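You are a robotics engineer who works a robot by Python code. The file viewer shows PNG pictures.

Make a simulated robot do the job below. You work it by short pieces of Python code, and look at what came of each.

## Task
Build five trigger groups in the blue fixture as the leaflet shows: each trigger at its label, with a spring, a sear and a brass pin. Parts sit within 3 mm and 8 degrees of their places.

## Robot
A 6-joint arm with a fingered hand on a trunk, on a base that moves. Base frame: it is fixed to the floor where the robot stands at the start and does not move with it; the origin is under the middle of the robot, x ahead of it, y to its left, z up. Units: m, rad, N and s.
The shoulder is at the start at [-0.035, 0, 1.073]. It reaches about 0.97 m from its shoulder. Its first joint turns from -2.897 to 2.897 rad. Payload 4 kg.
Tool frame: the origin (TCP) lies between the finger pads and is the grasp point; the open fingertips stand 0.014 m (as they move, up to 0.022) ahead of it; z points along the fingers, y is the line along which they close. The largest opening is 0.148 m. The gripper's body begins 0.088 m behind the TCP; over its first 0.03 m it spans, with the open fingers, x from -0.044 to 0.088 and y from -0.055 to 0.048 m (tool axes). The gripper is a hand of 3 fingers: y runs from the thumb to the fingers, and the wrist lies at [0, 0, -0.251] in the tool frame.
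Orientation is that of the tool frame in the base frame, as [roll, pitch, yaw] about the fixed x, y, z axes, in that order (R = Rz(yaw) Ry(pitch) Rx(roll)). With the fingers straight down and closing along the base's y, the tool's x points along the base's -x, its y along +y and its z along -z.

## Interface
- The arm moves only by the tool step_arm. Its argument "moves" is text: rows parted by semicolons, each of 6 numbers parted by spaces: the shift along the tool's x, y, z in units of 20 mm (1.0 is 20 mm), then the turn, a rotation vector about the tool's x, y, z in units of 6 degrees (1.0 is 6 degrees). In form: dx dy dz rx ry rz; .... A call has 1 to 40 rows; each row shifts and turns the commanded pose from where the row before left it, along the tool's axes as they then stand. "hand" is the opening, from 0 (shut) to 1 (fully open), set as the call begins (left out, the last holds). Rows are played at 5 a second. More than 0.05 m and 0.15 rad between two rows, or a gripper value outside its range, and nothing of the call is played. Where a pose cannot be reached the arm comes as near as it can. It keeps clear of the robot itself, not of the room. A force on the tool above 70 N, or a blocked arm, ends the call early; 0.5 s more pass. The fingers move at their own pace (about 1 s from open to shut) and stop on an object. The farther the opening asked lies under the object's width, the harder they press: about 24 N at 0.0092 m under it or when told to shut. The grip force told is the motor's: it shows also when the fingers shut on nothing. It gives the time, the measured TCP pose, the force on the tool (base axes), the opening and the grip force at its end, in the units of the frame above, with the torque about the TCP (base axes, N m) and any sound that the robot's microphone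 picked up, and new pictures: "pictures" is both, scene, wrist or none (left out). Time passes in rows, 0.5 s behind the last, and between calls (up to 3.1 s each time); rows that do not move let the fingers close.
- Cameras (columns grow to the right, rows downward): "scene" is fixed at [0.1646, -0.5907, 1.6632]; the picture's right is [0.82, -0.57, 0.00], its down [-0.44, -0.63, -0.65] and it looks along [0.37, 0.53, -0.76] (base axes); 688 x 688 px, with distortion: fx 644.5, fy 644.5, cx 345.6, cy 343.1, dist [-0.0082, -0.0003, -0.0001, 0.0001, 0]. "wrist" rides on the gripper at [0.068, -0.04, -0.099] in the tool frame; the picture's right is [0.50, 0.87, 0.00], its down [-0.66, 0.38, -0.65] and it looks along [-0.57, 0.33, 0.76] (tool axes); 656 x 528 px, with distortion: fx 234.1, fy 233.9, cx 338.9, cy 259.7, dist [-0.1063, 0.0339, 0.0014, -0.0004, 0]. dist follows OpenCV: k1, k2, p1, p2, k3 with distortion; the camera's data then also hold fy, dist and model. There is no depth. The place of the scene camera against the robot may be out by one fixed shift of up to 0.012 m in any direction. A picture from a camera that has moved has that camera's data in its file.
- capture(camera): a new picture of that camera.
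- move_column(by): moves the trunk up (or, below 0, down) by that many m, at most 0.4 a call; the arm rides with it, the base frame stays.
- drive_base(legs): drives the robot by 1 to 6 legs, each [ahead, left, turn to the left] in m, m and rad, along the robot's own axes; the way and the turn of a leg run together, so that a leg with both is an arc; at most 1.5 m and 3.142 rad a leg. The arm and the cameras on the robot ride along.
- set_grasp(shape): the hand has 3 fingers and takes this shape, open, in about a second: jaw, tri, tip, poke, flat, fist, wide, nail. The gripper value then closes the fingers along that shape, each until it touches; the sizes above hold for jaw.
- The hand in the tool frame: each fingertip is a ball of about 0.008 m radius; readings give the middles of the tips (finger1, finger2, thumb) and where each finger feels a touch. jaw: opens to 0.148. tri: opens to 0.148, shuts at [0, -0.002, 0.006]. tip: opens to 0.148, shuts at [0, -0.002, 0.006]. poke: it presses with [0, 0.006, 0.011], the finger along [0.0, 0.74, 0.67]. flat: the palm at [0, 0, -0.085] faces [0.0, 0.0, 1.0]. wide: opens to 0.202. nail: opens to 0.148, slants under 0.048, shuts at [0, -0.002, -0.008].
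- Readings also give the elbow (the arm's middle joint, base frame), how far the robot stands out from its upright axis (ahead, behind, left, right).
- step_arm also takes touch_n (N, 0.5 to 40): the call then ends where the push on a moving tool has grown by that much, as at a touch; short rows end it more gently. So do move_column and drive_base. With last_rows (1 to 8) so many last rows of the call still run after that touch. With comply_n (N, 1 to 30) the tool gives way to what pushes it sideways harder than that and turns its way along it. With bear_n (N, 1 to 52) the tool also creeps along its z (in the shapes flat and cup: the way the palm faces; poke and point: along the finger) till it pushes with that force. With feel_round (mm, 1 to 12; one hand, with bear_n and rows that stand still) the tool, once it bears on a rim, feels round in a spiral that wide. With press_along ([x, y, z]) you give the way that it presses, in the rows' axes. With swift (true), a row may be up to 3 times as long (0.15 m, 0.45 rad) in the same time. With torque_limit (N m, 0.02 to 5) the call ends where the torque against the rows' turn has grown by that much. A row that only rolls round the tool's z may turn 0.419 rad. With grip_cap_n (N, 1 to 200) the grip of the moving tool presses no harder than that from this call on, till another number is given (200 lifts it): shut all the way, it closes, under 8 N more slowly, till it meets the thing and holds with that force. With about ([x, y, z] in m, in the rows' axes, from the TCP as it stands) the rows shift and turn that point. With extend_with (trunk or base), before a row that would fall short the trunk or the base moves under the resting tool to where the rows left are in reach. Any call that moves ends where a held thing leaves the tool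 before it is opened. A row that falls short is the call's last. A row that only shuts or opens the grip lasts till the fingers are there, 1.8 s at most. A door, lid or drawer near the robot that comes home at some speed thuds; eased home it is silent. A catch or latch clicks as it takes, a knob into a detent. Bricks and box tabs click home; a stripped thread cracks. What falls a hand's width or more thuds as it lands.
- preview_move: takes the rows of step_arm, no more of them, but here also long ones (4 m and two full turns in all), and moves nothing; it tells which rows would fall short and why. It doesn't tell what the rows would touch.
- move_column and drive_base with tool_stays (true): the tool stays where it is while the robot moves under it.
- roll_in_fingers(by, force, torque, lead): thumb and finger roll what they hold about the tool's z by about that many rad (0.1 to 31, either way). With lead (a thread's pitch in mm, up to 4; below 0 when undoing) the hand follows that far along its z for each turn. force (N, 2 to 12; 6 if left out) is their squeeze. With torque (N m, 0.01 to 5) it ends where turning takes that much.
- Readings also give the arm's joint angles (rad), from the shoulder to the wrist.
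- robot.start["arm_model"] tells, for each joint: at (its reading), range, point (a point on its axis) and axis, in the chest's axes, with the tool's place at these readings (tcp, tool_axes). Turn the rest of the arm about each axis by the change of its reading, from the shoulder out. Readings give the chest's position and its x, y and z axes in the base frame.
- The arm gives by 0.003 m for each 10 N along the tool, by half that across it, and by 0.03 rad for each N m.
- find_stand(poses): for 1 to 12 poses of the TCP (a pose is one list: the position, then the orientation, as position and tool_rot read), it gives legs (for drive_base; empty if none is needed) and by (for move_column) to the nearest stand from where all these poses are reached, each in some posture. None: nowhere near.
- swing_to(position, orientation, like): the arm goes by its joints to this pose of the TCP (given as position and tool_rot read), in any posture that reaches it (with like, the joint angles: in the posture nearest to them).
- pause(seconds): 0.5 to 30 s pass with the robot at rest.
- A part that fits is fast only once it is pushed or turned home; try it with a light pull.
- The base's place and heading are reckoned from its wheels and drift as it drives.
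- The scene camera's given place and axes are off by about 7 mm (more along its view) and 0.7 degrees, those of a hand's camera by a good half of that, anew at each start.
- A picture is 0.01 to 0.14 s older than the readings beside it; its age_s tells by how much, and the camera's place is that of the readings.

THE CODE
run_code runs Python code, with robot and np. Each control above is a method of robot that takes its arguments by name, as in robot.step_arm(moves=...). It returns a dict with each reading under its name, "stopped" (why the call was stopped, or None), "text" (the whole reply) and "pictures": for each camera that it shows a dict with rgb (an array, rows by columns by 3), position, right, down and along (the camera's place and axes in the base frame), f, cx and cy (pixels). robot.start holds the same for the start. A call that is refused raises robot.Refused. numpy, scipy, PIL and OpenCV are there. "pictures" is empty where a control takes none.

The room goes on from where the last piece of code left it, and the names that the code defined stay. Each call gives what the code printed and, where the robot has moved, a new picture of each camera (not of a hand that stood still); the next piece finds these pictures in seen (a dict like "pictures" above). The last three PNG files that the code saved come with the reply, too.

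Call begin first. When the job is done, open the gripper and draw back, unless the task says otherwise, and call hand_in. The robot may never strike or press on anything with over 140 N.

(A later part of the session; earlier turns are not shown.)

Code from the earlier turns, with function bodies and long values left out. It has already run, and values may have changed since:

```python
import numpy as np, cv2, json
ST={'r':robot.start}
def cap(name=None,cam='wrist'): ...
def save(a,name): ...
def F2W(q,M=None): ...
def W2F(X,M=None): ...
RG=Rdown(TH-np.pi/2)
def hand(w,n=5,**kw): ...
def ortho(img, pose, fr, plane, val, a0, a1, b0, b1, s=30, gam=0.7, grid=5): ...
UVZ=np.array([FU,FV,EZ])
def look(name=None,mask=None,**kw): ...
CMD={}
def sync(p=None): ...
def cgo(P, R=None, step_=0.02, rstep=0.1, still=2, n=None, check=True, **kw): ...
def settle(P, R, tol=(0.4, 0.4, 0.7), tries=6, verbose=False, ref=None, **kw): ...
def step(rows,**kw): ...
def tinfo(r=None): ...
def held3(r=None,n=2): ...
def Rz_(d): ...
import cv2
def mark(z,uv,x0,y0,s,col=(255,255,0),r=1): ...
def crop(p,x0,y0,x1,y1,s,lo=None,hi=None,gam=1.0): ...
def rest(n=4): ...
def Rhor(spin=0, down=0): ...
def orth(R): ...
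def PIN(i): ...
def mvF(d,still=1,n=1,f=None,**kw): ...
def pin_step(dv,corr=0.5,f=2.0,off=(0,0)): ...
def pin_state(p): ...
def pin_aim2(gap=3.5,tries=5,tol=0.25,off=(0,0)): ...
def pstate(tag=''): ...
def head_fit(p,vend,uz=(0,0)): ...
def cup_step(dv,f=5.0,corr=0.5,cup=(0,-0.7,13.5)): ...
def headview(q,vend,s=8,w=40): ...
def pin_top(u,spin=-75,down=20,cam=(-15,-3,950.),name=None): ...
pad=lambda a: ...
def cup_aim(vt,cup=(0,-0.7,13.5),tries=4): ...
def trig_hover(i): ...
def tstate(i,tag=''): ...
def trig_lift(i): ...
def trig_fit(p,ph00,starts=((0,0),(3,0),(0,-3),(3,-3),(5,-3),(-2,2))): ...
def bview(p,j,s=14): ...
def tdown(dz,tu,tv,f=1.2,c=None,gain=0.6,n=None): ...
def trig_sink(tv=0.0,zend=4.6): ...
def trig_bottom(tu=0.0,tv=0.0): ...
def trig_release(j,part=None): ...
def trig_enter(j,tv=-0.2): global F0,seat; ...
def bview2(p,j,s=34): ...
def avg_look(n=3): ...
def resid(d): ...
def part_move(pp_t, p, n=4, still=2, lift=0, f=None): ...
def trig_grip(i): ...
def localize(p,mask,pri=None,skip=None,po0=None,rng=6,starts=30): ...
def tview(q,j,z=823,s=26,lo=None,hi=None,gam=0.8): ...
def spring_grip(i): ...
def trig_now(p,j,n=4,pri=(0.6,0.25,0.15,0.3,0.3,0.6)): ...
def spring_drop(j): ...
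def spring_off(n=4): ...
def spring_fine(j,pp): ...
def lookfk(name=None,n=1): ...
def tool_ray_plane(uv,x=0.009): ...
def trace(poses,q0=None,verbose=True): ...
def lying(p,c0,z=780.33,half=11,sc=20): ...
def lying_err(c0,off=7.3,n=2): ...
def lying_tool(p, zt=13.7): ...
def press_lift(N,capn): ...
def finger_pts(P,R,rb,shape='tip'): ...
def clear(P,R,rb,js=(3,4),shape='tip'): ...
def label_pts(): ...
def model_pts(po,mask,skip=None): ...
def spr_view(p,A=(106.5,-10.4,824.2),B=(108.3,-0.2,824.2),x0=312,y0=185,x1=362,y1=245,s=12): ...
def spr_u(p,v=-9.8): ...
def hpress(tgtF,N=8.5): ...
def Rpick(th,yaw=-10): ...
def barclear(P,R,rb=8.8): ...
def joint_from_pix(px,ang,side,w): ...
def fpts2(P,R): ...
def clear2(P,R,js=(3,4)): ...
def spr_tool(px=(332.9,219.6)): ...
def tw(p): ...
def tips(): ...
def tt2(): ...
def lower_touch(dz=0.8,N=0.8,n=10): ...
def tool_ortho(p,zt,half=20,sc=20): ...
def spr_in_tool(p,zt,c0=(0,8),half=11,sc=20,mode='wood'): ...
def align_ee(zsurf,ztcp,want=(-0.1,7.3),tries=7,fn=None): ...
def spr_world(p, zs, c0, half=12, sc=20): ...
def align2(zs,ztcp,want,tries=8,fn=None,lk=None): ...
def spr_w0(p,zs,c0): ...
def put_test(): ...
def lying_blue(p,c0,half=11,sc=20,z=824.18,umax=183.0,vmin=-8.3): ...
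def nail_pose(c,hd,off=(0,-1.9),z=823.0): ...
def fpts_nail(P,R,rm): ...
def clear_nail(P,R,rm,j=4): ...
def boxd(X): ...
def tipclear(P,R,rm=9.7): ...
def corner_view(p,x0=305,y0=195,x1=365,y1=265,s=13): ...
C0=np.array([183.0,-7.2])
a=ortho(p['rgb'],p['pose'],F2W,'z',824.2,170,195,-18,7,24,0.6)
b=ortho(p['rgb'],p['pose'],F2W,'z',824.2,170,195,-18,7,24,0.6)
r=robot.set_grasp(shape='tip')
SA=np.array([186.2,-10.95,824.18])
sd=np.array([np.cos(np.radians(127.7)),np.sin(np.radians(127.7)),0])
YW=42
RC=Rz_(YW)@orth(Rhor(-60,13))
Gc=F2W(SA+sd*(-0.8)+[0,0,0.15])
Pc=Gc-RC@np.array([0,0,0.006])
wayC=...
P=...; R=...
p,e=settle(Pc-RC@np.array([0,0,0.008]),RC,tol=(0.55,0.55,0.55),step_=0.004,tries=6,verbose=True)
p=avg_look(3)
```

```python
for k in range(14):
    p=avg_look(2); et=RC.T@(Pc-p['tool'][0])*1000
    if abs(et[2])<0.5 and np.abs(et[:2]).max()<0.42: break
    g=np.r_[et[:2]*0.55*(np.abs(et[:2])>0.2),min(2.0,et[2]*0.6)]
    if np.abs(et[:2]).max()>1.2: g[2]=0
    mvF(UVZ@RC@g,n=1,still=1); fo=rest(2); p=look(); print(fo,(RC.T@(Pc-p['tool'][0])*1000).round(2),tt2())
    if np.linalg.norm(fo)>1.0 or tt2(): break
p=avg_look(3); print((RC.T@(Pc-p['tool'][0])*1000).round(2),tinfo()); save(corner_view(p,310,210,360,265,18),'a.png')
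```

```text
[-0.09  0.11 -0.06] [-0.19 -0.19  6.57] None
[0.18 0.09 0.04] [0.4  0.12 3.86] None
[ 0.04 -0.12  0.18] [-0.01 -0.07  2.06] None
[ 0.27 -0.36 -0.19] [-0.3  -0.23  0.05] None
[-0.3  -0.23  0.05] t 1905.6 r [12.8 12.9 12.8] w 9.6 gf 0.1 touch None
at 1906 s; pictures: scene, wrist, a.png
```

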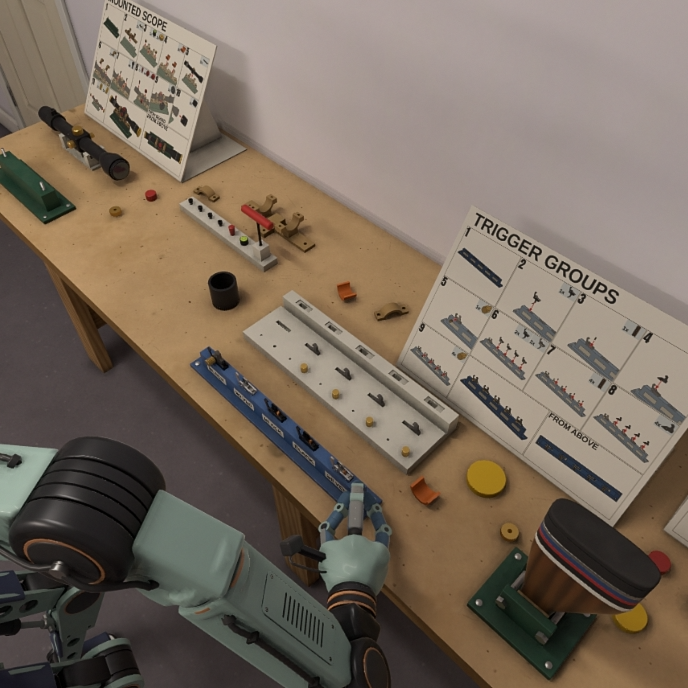

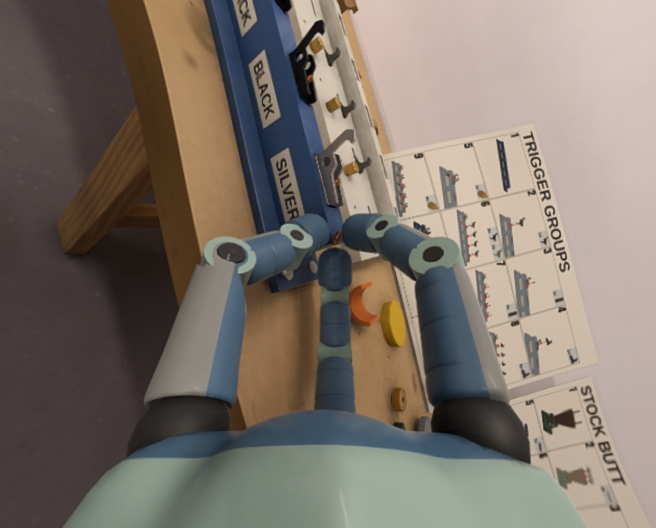

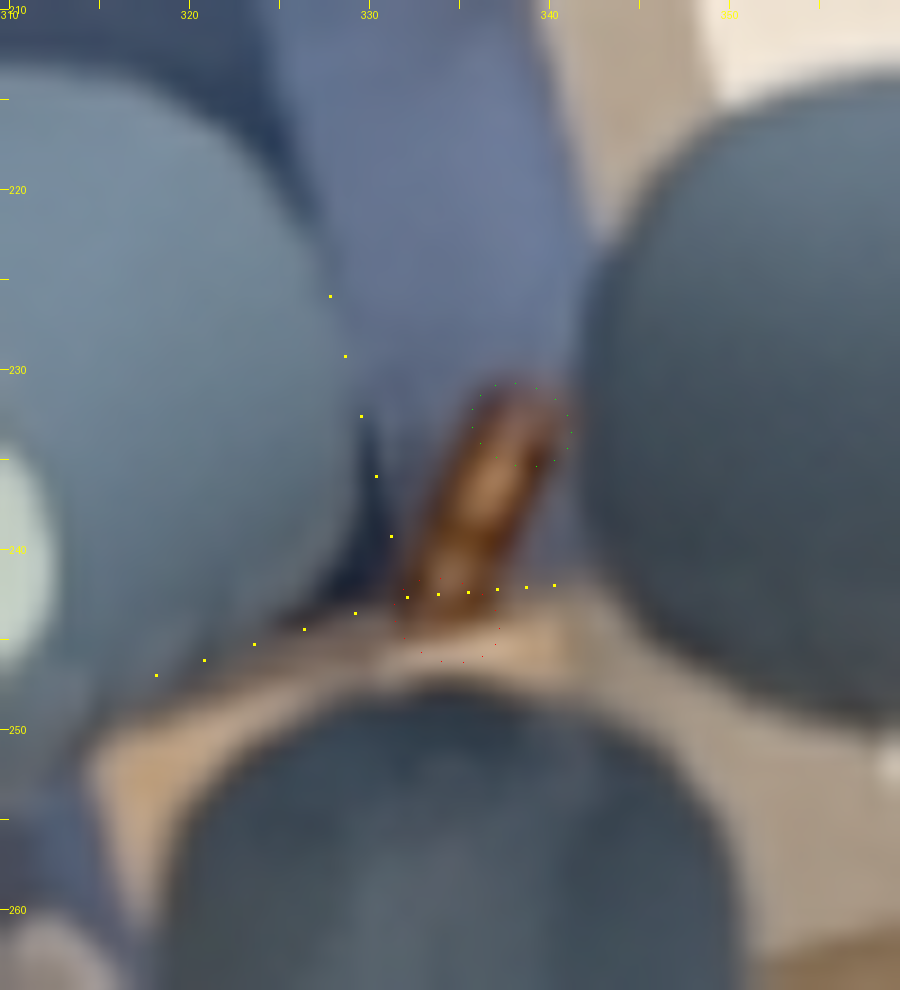

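```python
hand(0.036,3); print(tinfo(),ST['r']['force'])
p=avg_look(2); a=corner_view(p,318,220,352,256,14)
for k in range(3):
    hand(0.0,2,grip_cap_n=2); print(tinfo(),ST['r']['force'])
p=avg_look(2); print(tw(p),(RC.T@(Pc-p['tool'][0])*1000).round(2),rest(2)); save(np.hstack([a,corner_view(p,318,220,352,256,14)]),'a.png')
```

```text
t 1906.9 r [ 9.9 10.6 10.1] w 5.4 gf 0.0 touch None [0.0, -0.1, 0.7]
t 1908.0 r [8.  9.3 7.4] w 0.0 gf 1.7 touch [[1.0, 1.6, 7.2], [-5.9, 0.6, 12.0], [-3.1, -5.8, 11.6]] [-2.3, -1.5, 0.5]
t 1908.5 r [8.  9.3 7.4] w 0.0 gf 1.6 touch [[0.5, 1.3, 8.5], [-5.0, 0.9, 11.5], [-3.2, -6.3, 12.4]] [-2.1, -2.2, 0.4]
t 1909.0 r [8.  9.3 7.4] w 0.0 gf 1.6 touch [[0.9, -0.1, 8.5], [-4.5, 1.1, 12.0], [-3.5, -5.7, 11.7]] [-1.7, -1.6, 0.1]
[[185.5, -11.1, 825.3], [186.6, -6.7, 820.5], [182.4, -11.6, 818.1]] [-0.37 -0.15  1.55] [ 1.67 -2.09 -0.2 ]
at 1910 s; pictures: scene, wrist, a.png
```

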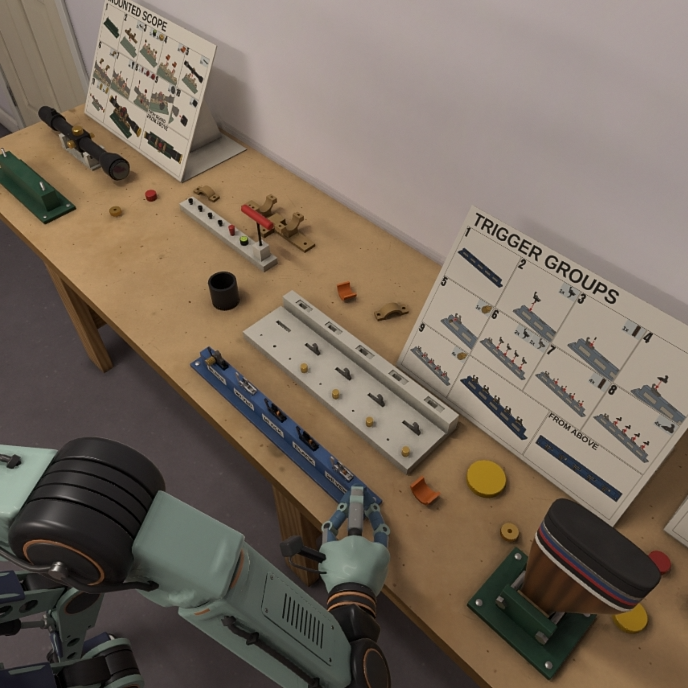

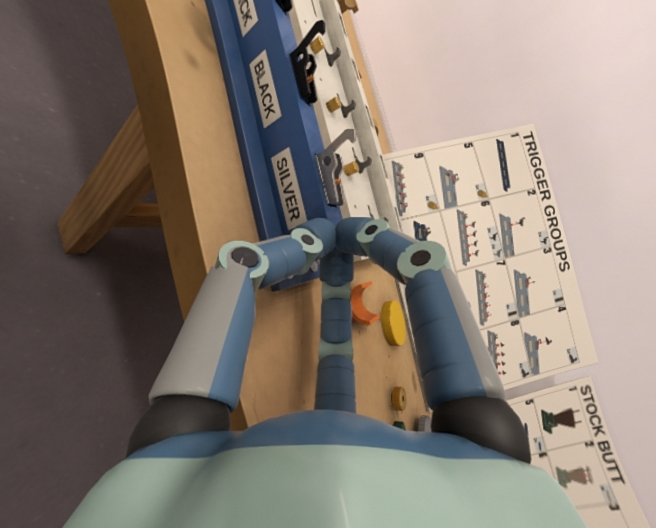

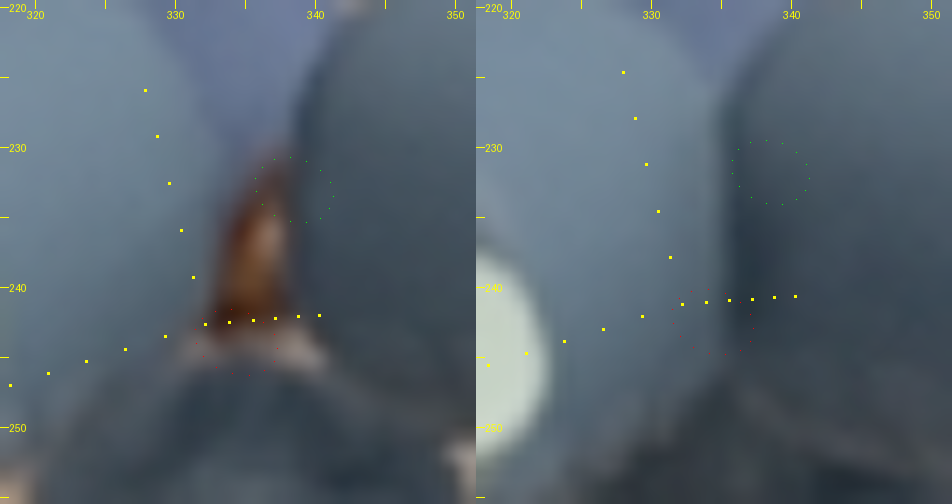

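```python
mvF(UVZ@RC@np.array([0,0,-1.6])+[0,0,0.3],n=2,still=1); p=look(); print(tinfo(),rest(2),(RC.T@(Pc-p['tool'][0])*1000).round(2))
mvF((0,0,1.5),n=2,still=1); p=look(); print(tinfo(),rest(2),(RC.T@(Pc-p['tool'][0])*1000).round(2))
hand(0.0,3); print(tinfo()); p=avg_look(2); save(corner_view(p,310,205,360,260,16),'a.png')
```

```text
t 1910.9 r [7.9 7.6 7.4] w 0.0 gf 2.0 touch [[0.8, 0.9, 8.4], [-3.5, 0.7, 10.5], [-1.8, -3.2, 11.0]] [ 0.24 -1.3   0.32] [-0.73 -0.14  1.66]
t 1912.2 r [6.4 6.9 5.7] w 0.0 gf 2.1 touch [None, None, [-2.0, -3.8, 11.3]] [-0.33 -1.78 -0.36] [-1.55 -1.04  2.6 ]
t 1913.6 r [6.4 7.4 6.9] w 0.0 gf 2.1 touch [None, None, [-2.2, -4.3, 10.7]]
at 1914 s; pictures: scene, wrist, a.png
```

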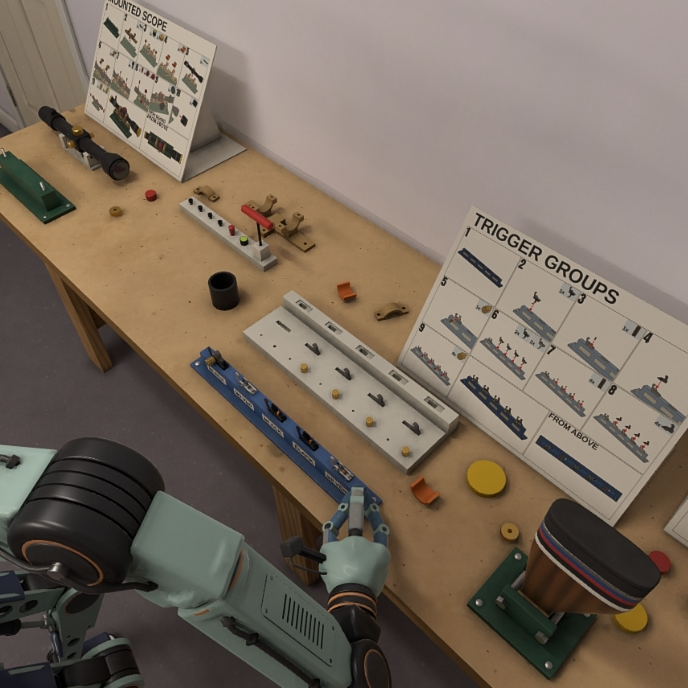

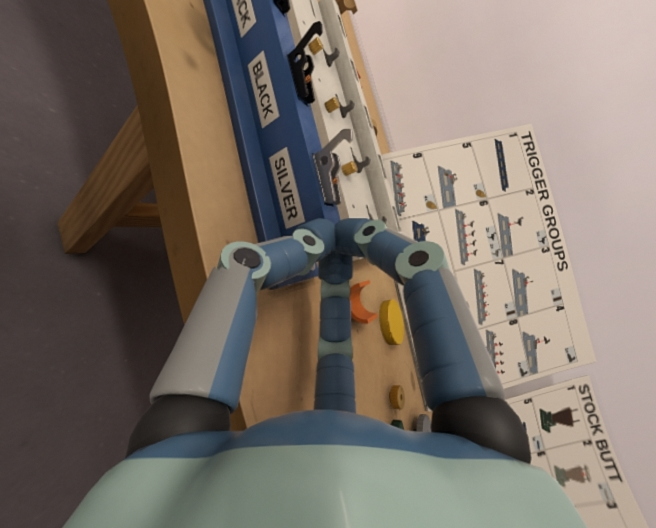

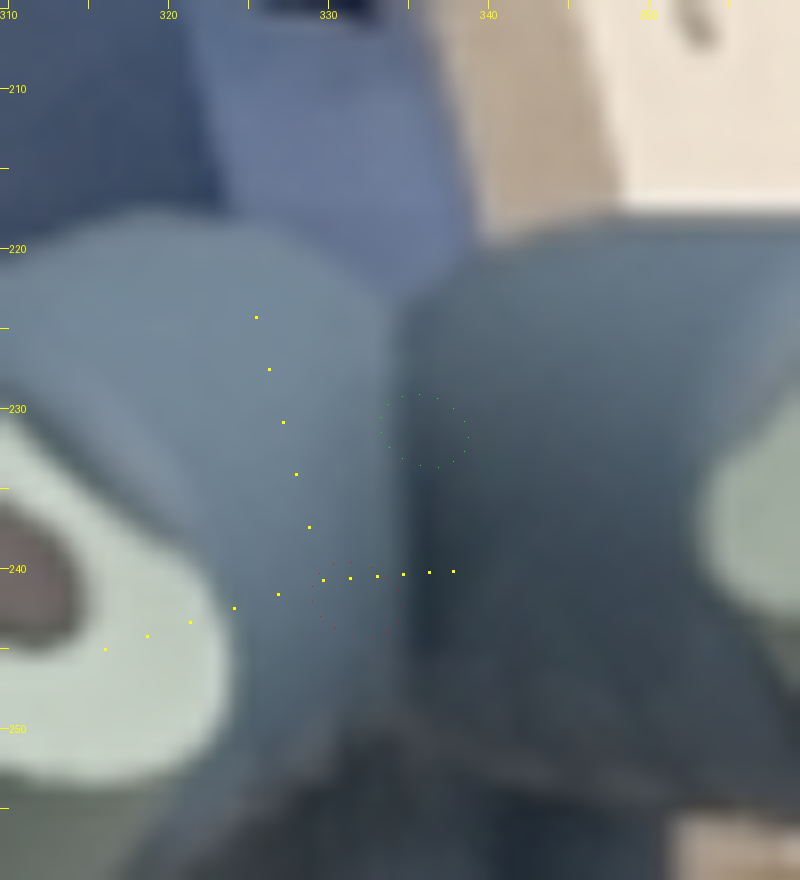

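```python
mvF((0.3,-1.8,0.0),n=2,still=1); p=look(); print(tinfo(),rest(2),(RC.T@(Pc-p['tool'][0])*1000).round(2))
ims=[]
mvF((0,0,3),n=2,still=2); p=avg_look(2); print(tinfo(),rest(2),(RC.T@(Pc-p['tool'][0])*1000).round(2)); ims.append(corner_view(p,305,200,360,260,10))
mvF((-5,3,9),n=4,still=2); p=avg_look(2); print(tinfo(),rest(2),(RC.T@(Pc-p['tool'][0])*1000).round(2)); ims.append(corner_view(p,295,200,350,260,10))
save(np.hstack(ims),'a.png'); s=cap(cam='scene'); save(crop(s,325,465,395,535,12),'b.png')
```

```text
t 1914.4 r [6.4 7.4 6.5] w 0.0 gf 2.3 touch None [ 0.02 -0.1   0.29] [-1.69 -0.33  3.7 ]
t 1916.0 r [6.4 7.4 6.5] w 0.0 gf 1.5 touch None [ 0.15 -0.02 -0.06] [-4.81 -2.34  5.22]
t 1918.2 r [6.4 7.4 6.5] w 0.0 gf 2.0 touch None [-0.05 -0.24  0.31] [-14.16  -5.11   1.23]
at 1919 s; pictures: scene, wrist, a.png, b.png
```

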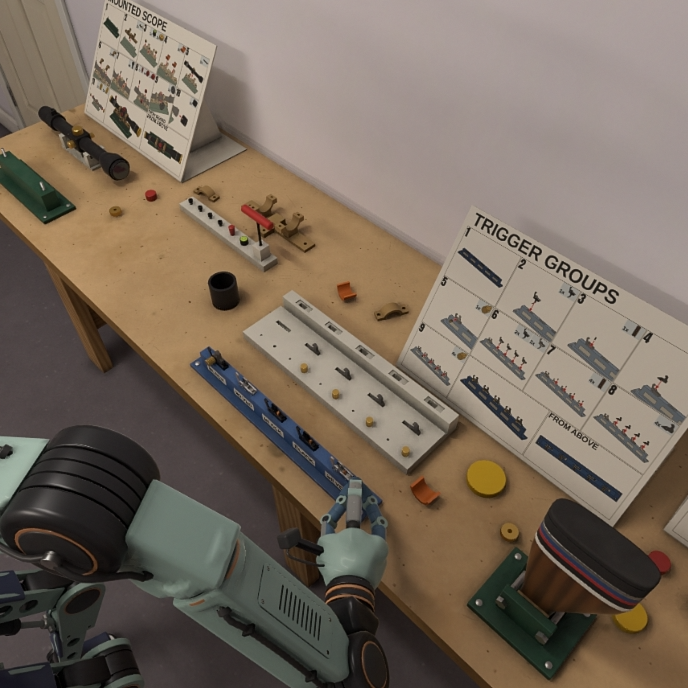

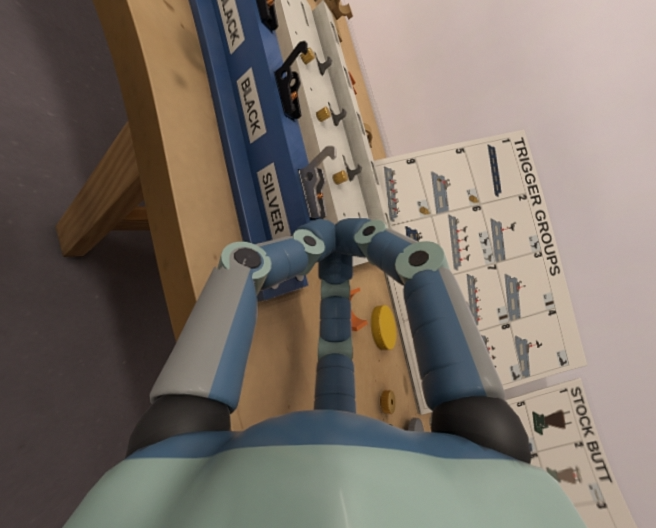

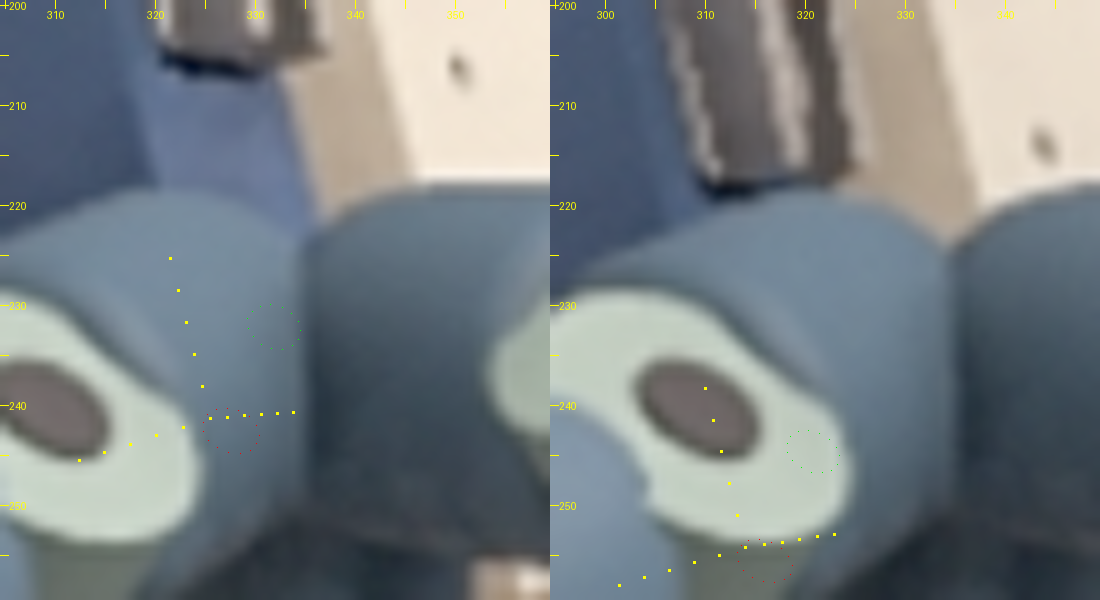

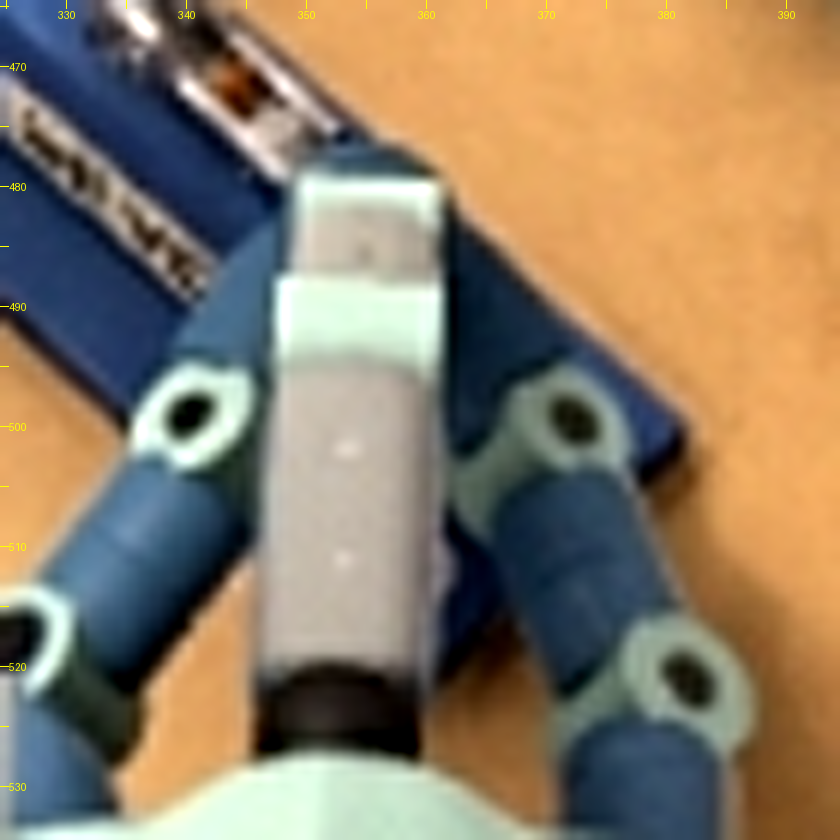

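```python
mvF((22,8,0),n=5,still=2); p=avg_look(3); print(tinfo())
save(np.hstack([ortho(p['rgb'],p['pose'],F2W,'z',824.2,160,195,-18,14,20,0.6)]),'a.png'); save(crop(p,280,170,370,260,10,gam=0.7),'b.png')
```

```text
t 1920.4 r [6.4 7.4 6.5] w 0.0 gf 1.9 touch None
at 1920 s; pictures: scene, wrist, a.png, b.png
```

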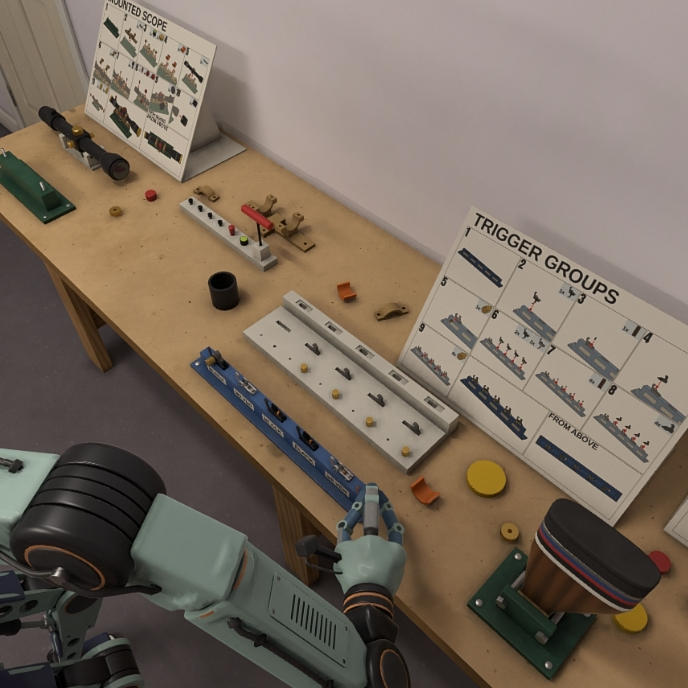

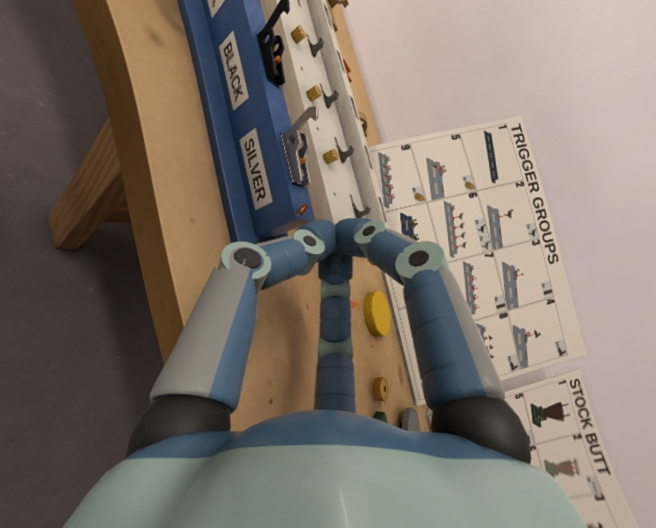

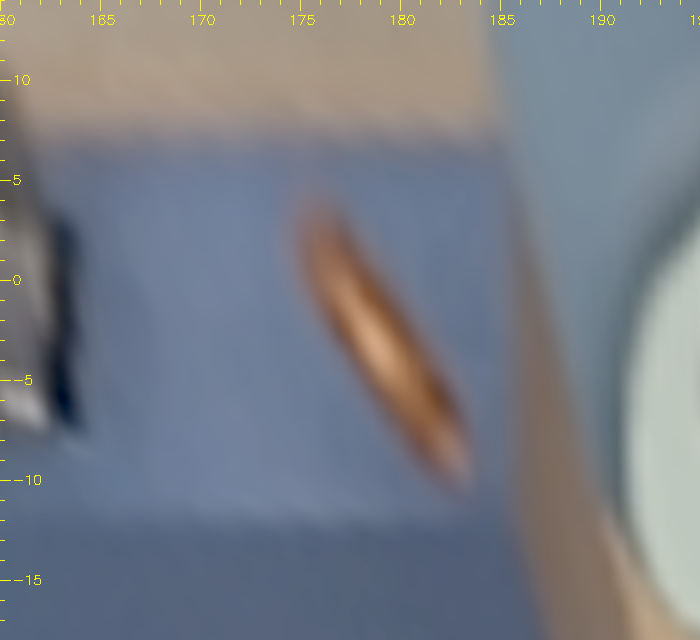

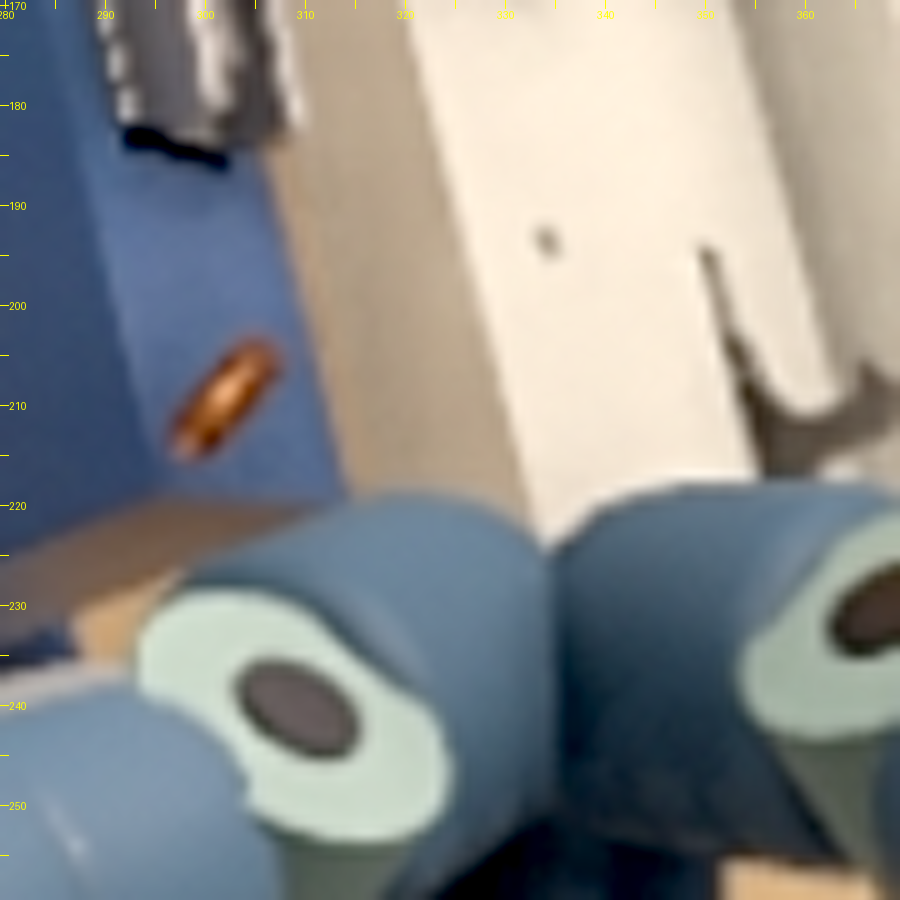

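```python
mvF((5,-15,10),n=3,still=0)
for P,R in wayC[::-1][1:]: cgo(P,R,step_=0.012,rstep=0.1,still=0)
r=robot.set_grasp(shape='nail'); ST['r']=r; hand(0.1,5)
for c_ in (2,5,10,16,24):
    hand(0.0,5,grip_cap_n=c_); t1=tips(); hand(0.05,3); hand(0.0,5); t2=tips()
    print(c_,np.hypot(t1[:,0],t1[:,1]).round(1),np.hypot(t2[:,0],t2[:,1]).round(1),t1[:,2],round(ST['r']['gripper_force'],1),tt2())
hand(0.16,4,grip_cap_n=5)
```

```text
2 [8.3 8.3 7.5] [8.1 8.3 6.6] [-7.1 -7.3 -6.4] 1.9 None
5 [6.6 8.3 6.6] [7.7 8.7 7. ] [-7.9 -7.1 -6.9] 5.2 None
10 [6.4 7.4 5.5] [6.8 7.2 5.4] [-7.3 -7.8 -8.2] 9.8 None
16 [6.8 6.8 5.4] [7.7 6.6 5.9] [-8.7 -9.  -7.7] 15.7 None
24 [5.7 6.5 5.9] [6.8 6.8 5.8] [-9.1 -9.2 -9.6] 24.5 None
at 1951 s; pictures: scene, wrist
```

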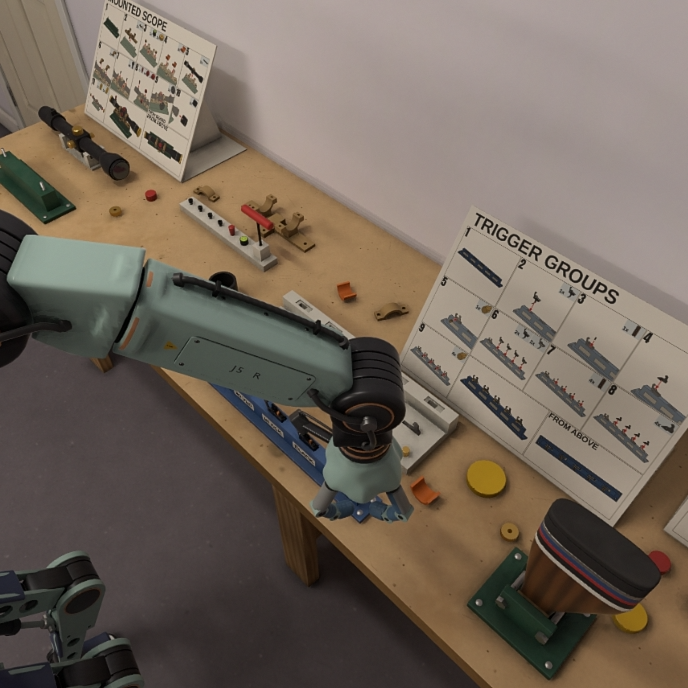

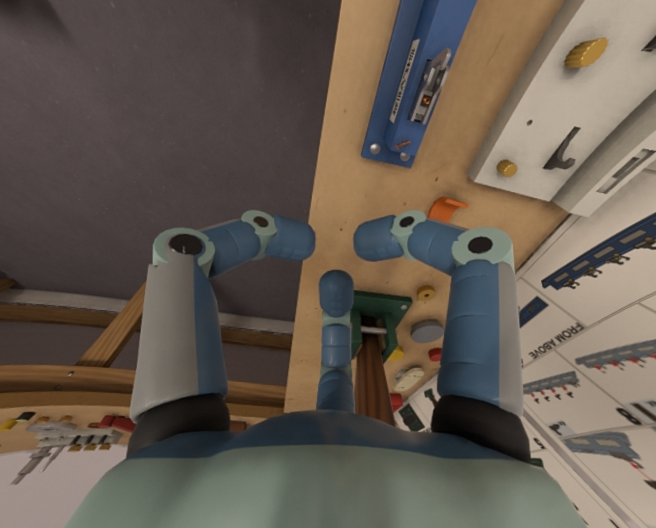

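```python
def nail_look(c,hd):
    P,R=nail_pose(c,hd,off=(0.4,-1.8),z=845)
    cgo(P+[0,0,0.03],R,step_=0.012,rstep=0.12,still=0); cgo(P,R,step_=0.01,still=2); p=sync(); CMD['R']=R.copy()
    P,R=nail_pose(c,hd,off=(0.4,-1.8),z=832); p,e=settle(P,R,tol=(0.7,0.7,1.0),step_=0.004,tries=3); p=avg_look(3)
    c,ang,img=lying_blue(p,(179,-3),half=12,sc=26,umax=183.4,vmin=-8.4); print(c.round(2),round(ang,1),W2F(p['tool'][0]).round(2)); return c,ang,img
c,ang,img=nail_look(np.array([179.,-3.2]),130); save(img,'a.png')
```

```text
[179.73  -3.13] 126.0 [180.9   -2.07 831.75]
at 1956 s; pictures: scene, wrist, a.png
```

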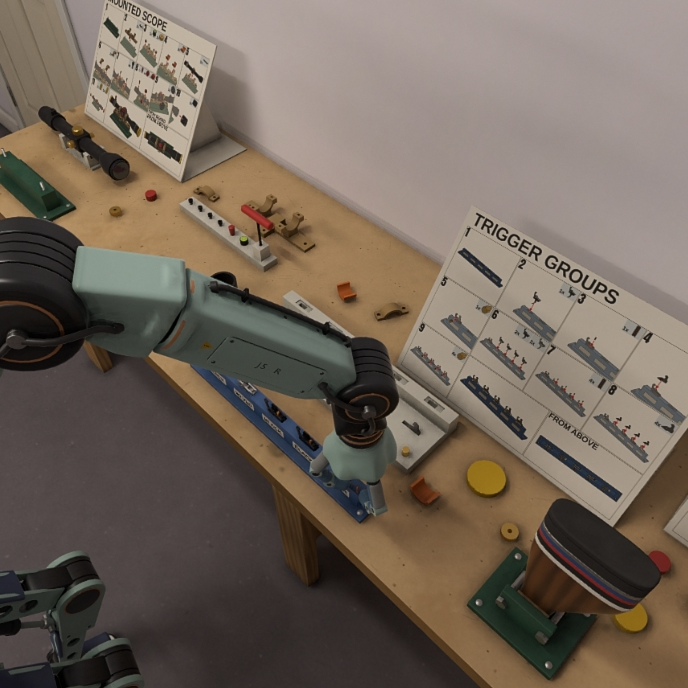

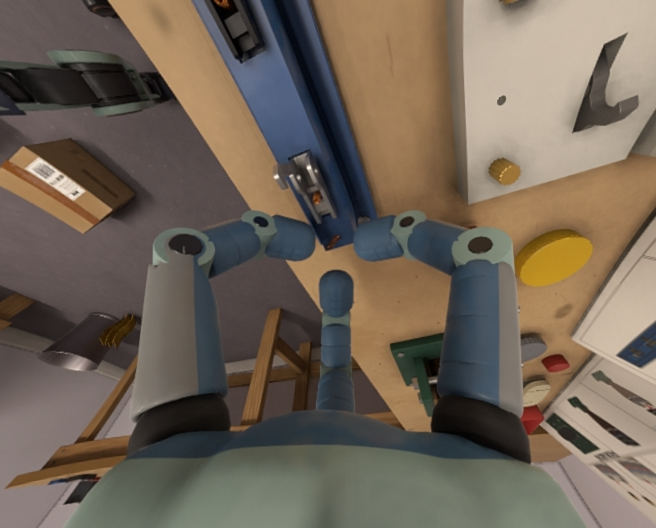

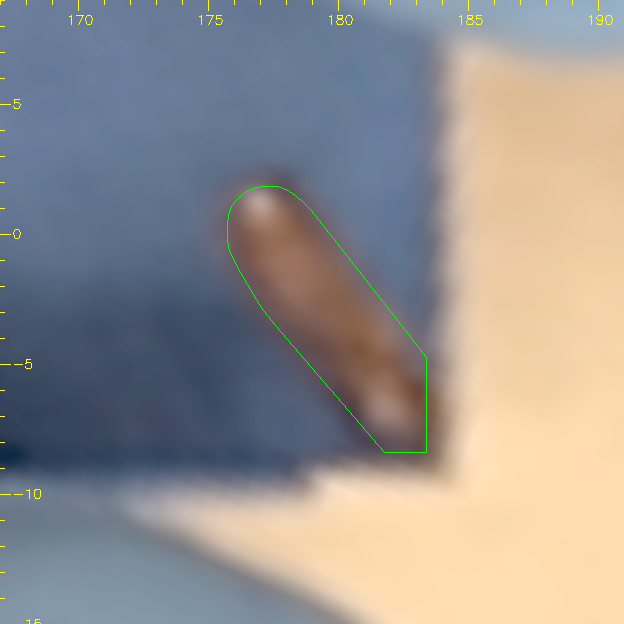

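```python
def nail_grip(c,hd):
    hand(0.075,3); P,R=nail_pose(c,hd,off=(0.6,-1.8),z=825.5)
    p,e=settle(P,R,tol=(0.5,0.5,0.9),step_=0.003,tries=6); print(e.round(2))
    for k in range(9):
        p=look(); e=W2F(P)-W2F(p['tool'][0]); g=np.clip(e,-1,1)*0.55*(np.abs(e)>0.25); g[2]=-0.7
        mvF(g,n=1,still=1); fo=rest(2); p=look(); print(fo,W2F(p['tool'][0]).round(2),tt2())
        if fo[2]>0.7: break
    e=W2F(P)-W2F(p['tool'][0]); et=R.T@(e@UVZ); print('tool err',et.round(2))
    p=avg_look(2); z=crop(p,305,225,365,285,10,gam=0.7); z=mark(z,np.array([[335.5,244.5],[327.5,257.5]]),305,225,10,r=3,col=(0,255,0)); save(z,'a.png')
    if np.abs(et[:2]).max()>1.0: return None
    r=step([[0]*6]*5,hand=0.0,grip_cap_n=5,bear_n=2.5); print(r['stopped'],tinfo()[:44],tt2(),r.get('mean force')); p=look(); CMD['P']=p['tool'][0].copy(); print(W2F(p['tool'][0]).round(2))
    mvF((0,0,2.0),n=2,still=1,grip_cap_n=3); print(tinfo()[:44],tt2())
    T_=[]
    for k in range(3):
        hand(0.0,1); print(tt2())
        if held3(n=3): T_.append(tt2())
    if T_: print(np.mean(T_,0).round(2))
    return T_
T_=nail_grip(np.array([179.7,-3.05]),127)
```

```text
[-0.32  0.1   0.12]
[-0.   -0.12  0.46] [181.64  -1.83 825.04] None
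[-0.01 -0.21 -0.09] [182.26  -2.71 823.68] None
[-0.09 -0.41  0.01] [181.61  -1.97 823.7 ] None
[ 0.32 -0.1  -0.05] [181.63  -1.95 823.72] None
[ 0.02 -0.15  0.93] [180.62  -2.71 823.36] [[11.3, 6.7, 0.4], None, [1.4, -13.0, -1.1]]
tool err [-0.31  0.86 -2.14]
None t 1969.1 r [ 8.2 10.2  7.3] w 2.2 gf 4.9 tou [[2.6, 0.9, -4.0], [-5.7, 0.2, -1.8], [-1.0, -2.6, -2.8]] [0.01, -3.68, 1.93]
[182.7   -3.62 822.38]
t 1969.8 r [8.2 9.1 7.3] w 2.2 gf 2.6 touch  [None, [-6.3, -0.9, -1.4], [-2.0, -3.3, -4.0]]
[None, [-6.7, -1.3, -2.7], [-3.3, -3.0, -3.9]]
[None, [-5.8, -1.4, -2.4], [-3.1, -1.5, -3.9]]
[None, [-5.8, -1.4, -2.2], [-2.9, -3.3, -2.7]]
at 1971 s; pictures: scene, wrist, a.png
```

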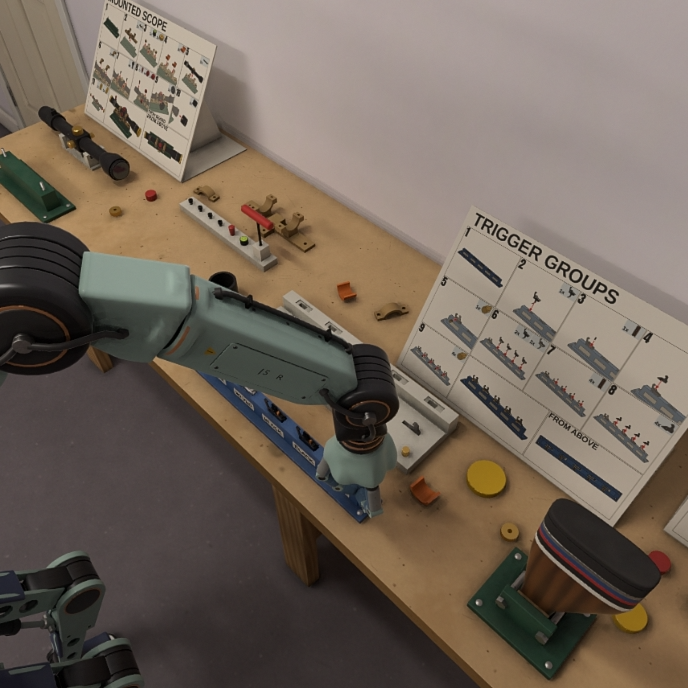

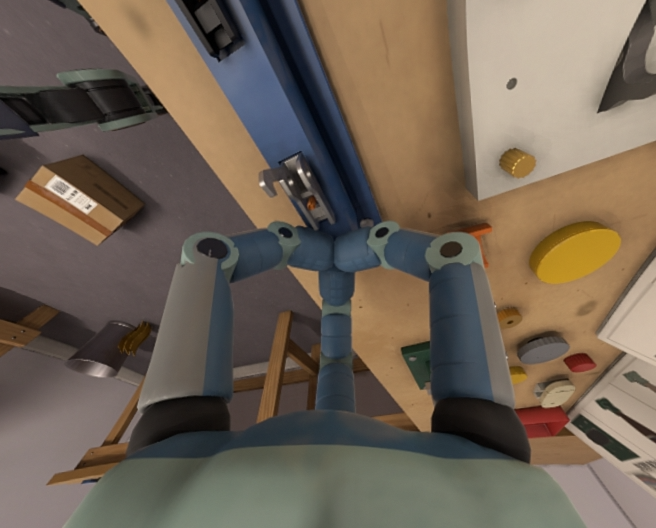

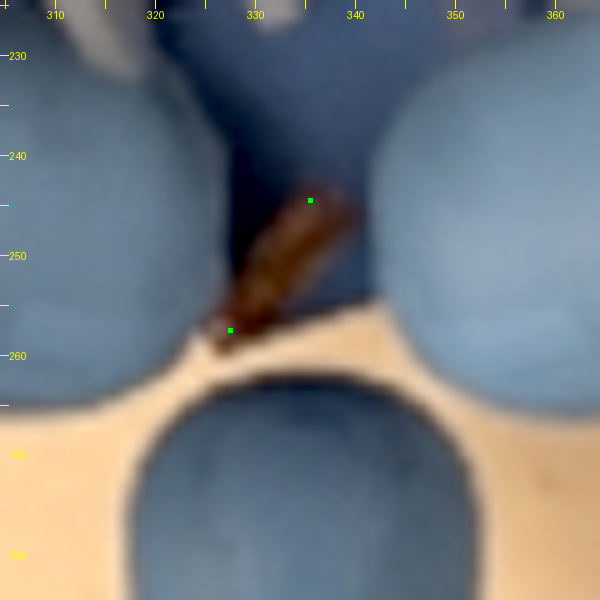

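```python
P,R=nail_pose(np.array([177.6,-2.0]),150,off=(-2.3,-1.7),z=825.0); print(W2F(P).round(2),clear_nail(P-[0,0,0.002],R,13))
p=sync(); p,e=settle(P,R,tol=(0.8,0.8,1.0),step_=0.003,tries=2); print(e.round(2),tinfo()[:44],tt2())
for k in range(6):
    mvF((0,0,-0.7),n=1,still=1); fo=ST['r']['force']; p=look(); print(fo,W2F(p['tool'][0]).round(2),tt2())
    if W2F(p['tool'][0])[2]<823.6: break
hand(0.0,2,grip_cap_n=1.5); hand(0.03,3); hand(0.06,2); 
if ST['r']['stopped']: sync()
mvF((0,0,4),n=2,still=0); hand(0.18,3); p=avg_look(3)
c,ang,img=lying_blue(p,(178,-2),half=12,sc=26,umax=183.4,vmin=-8.4); print(c.round(2),round(ang,1),W2F(p['tool'][0]).round(2)); save(img,'a.png')
```

```text
[176.46   0.62 825.  ] [ 3.2 19.8  2.6]
[ 0.7  -0.25  0.39] t 1972.3 r [ 7.8 13.7  7.3] w 2.6 gf 2.7 tou [None, [-10.9, -0.4, 2.3], None]
t 1973.1 p [0.4265, -0.238, 0.8259] rot [3.141, -0.002, 1.223] F [-0.3, -4.0, -0.4] T [0.0, 0.0, 0.01] w 0.0022 gf 3.5 stop stopped in row 2: the held thing left the tool; the commanded pose is now the measured one {'touch': [None, [-0.0091, -0.0008, 0.0021], None], 'stopped in row 2': 'the held thing left the tool; the commanded pose is now the measured one'}

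[-0.3, -4.0, -0.4] [178.05  -0.26 825.19] [None, [-9.1, -0.8, 2.1], None]
[-0.2, -4.4, -0.3] [178.08  -0.26 825.18] [None, [-9.3, -0.6, 1.5], None]
[0.7, -5.3, 1.9] [178.44  -0.7  824.45] [None, [-10.0, -1.0, 1.9], None]
[0.6, -6.3, 2.5] [178.29  -0.51 824.12] [None, [-7.9, 0.8, 1.2], None]
[0.5, -6.9, 1.4] [178.29  -0.33 823.94] [None, [-7.8, 0.1, 1.6], None]
[-0.6, -6.3, 3.7] [178.44  -0.18 823.23] [None, [-8.1, 0.5, 1.1], None]
[180.82  -3.78] 118.9 [176.28   0.38 825.98]
at 1981 s; pictures: scene, wrist, a.png
```

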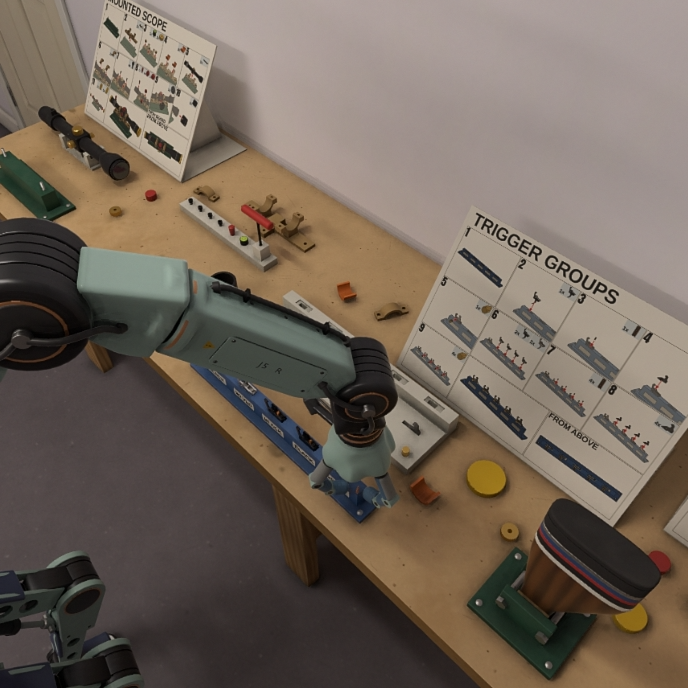

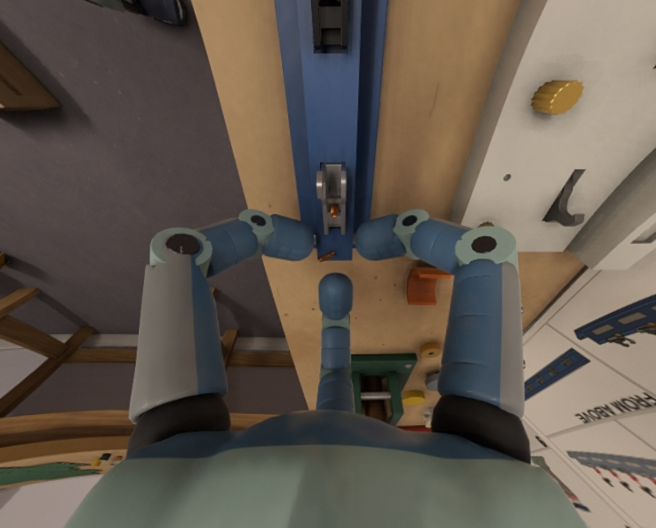

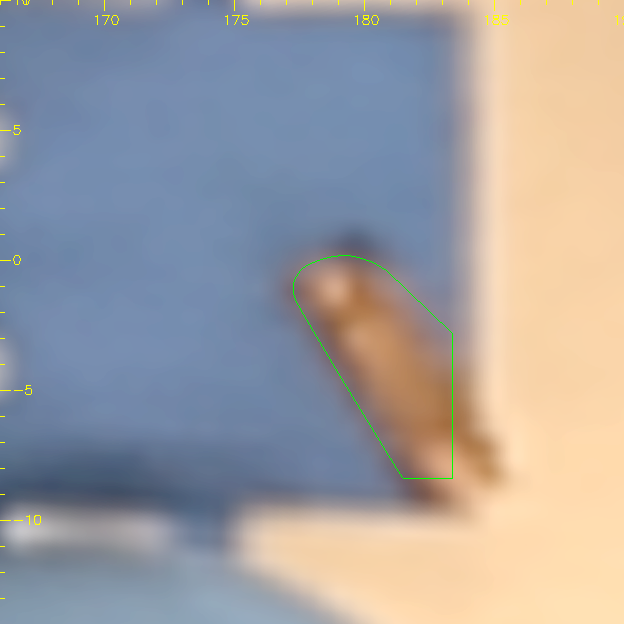

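```python
def spr_overlay(p,c,hd,ext=(170,195,-18,7),sc=24):
    a=ortho(p['rgb'],p['pose'],F2W,'z',824.2,*ext,sc,0.6).copy(); t=np.array([np.cos(np.radians(hd)),np.sin(np.radians(hd))]); nn=np.array([-t[1],t[0]])
    f=lambda X: np.c_[(X[:,0]-ext[0])*sc,(ext[3]-X[:,1])*sc].astype(np.int32)
    # outline as the camera would see the cylinder, and the bar's corner
    camF=W2F(p['pose'][1]); pr=lambda X: X[:,:2]+(X[:,:2]-camF[:2])*((X[:,2]-824.2)/(camF[2]-X[:,2]))[:,None]
    al=np.linspace(0,6.283,24); X=np.array([[*(c+s*5.2*t+1.72*np.cos(k)*nn),824.18+1.72*np.sin(k)] for s in (-1,1) for k in al])
    cv2.polylines(a,[cv2.convexHull(f(pr(X)))],True,(0,255,0),1)
    cv2.polylines(a,[f(pr(np.array([[172,-10,822.46],[185,-10,822.46],[185,6,822.46]])))],False,(255,255,0),1)
    return a
c=np.array([181.35,-4.7]); hd_s=122.0; a=spr_overlay(p,c,hd_s)
t=np.array([np.cos(np.radians(hd_s)),np.sin(np.radians(hd_s))]); I_=c+5.2*t
RPu=Rz_(hd_s+30-180)@RG; Ppu=F2W((*(I_-19.0*t),830))
hand(0.3,3); mvF((0,0,5),n=2,still=0); p,e=settle(Ppu,RPu,tol=(0.6,0.6,1.0),step_=0.004,tries=4); p=avg_look(3); print(e.round(2),tips().tolist())
save(np.hstack([a,spr_overlay(p,c,hd_s)]),'a.png')
```

```text
[0.39 0.27 0.22] [[26.7, 15.3, -8.1], [-25.9, 14.6, -8.1], [0.2, -29.6, -8.0]]
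at 1986 s; pictures: scene, wrist, a.png
```

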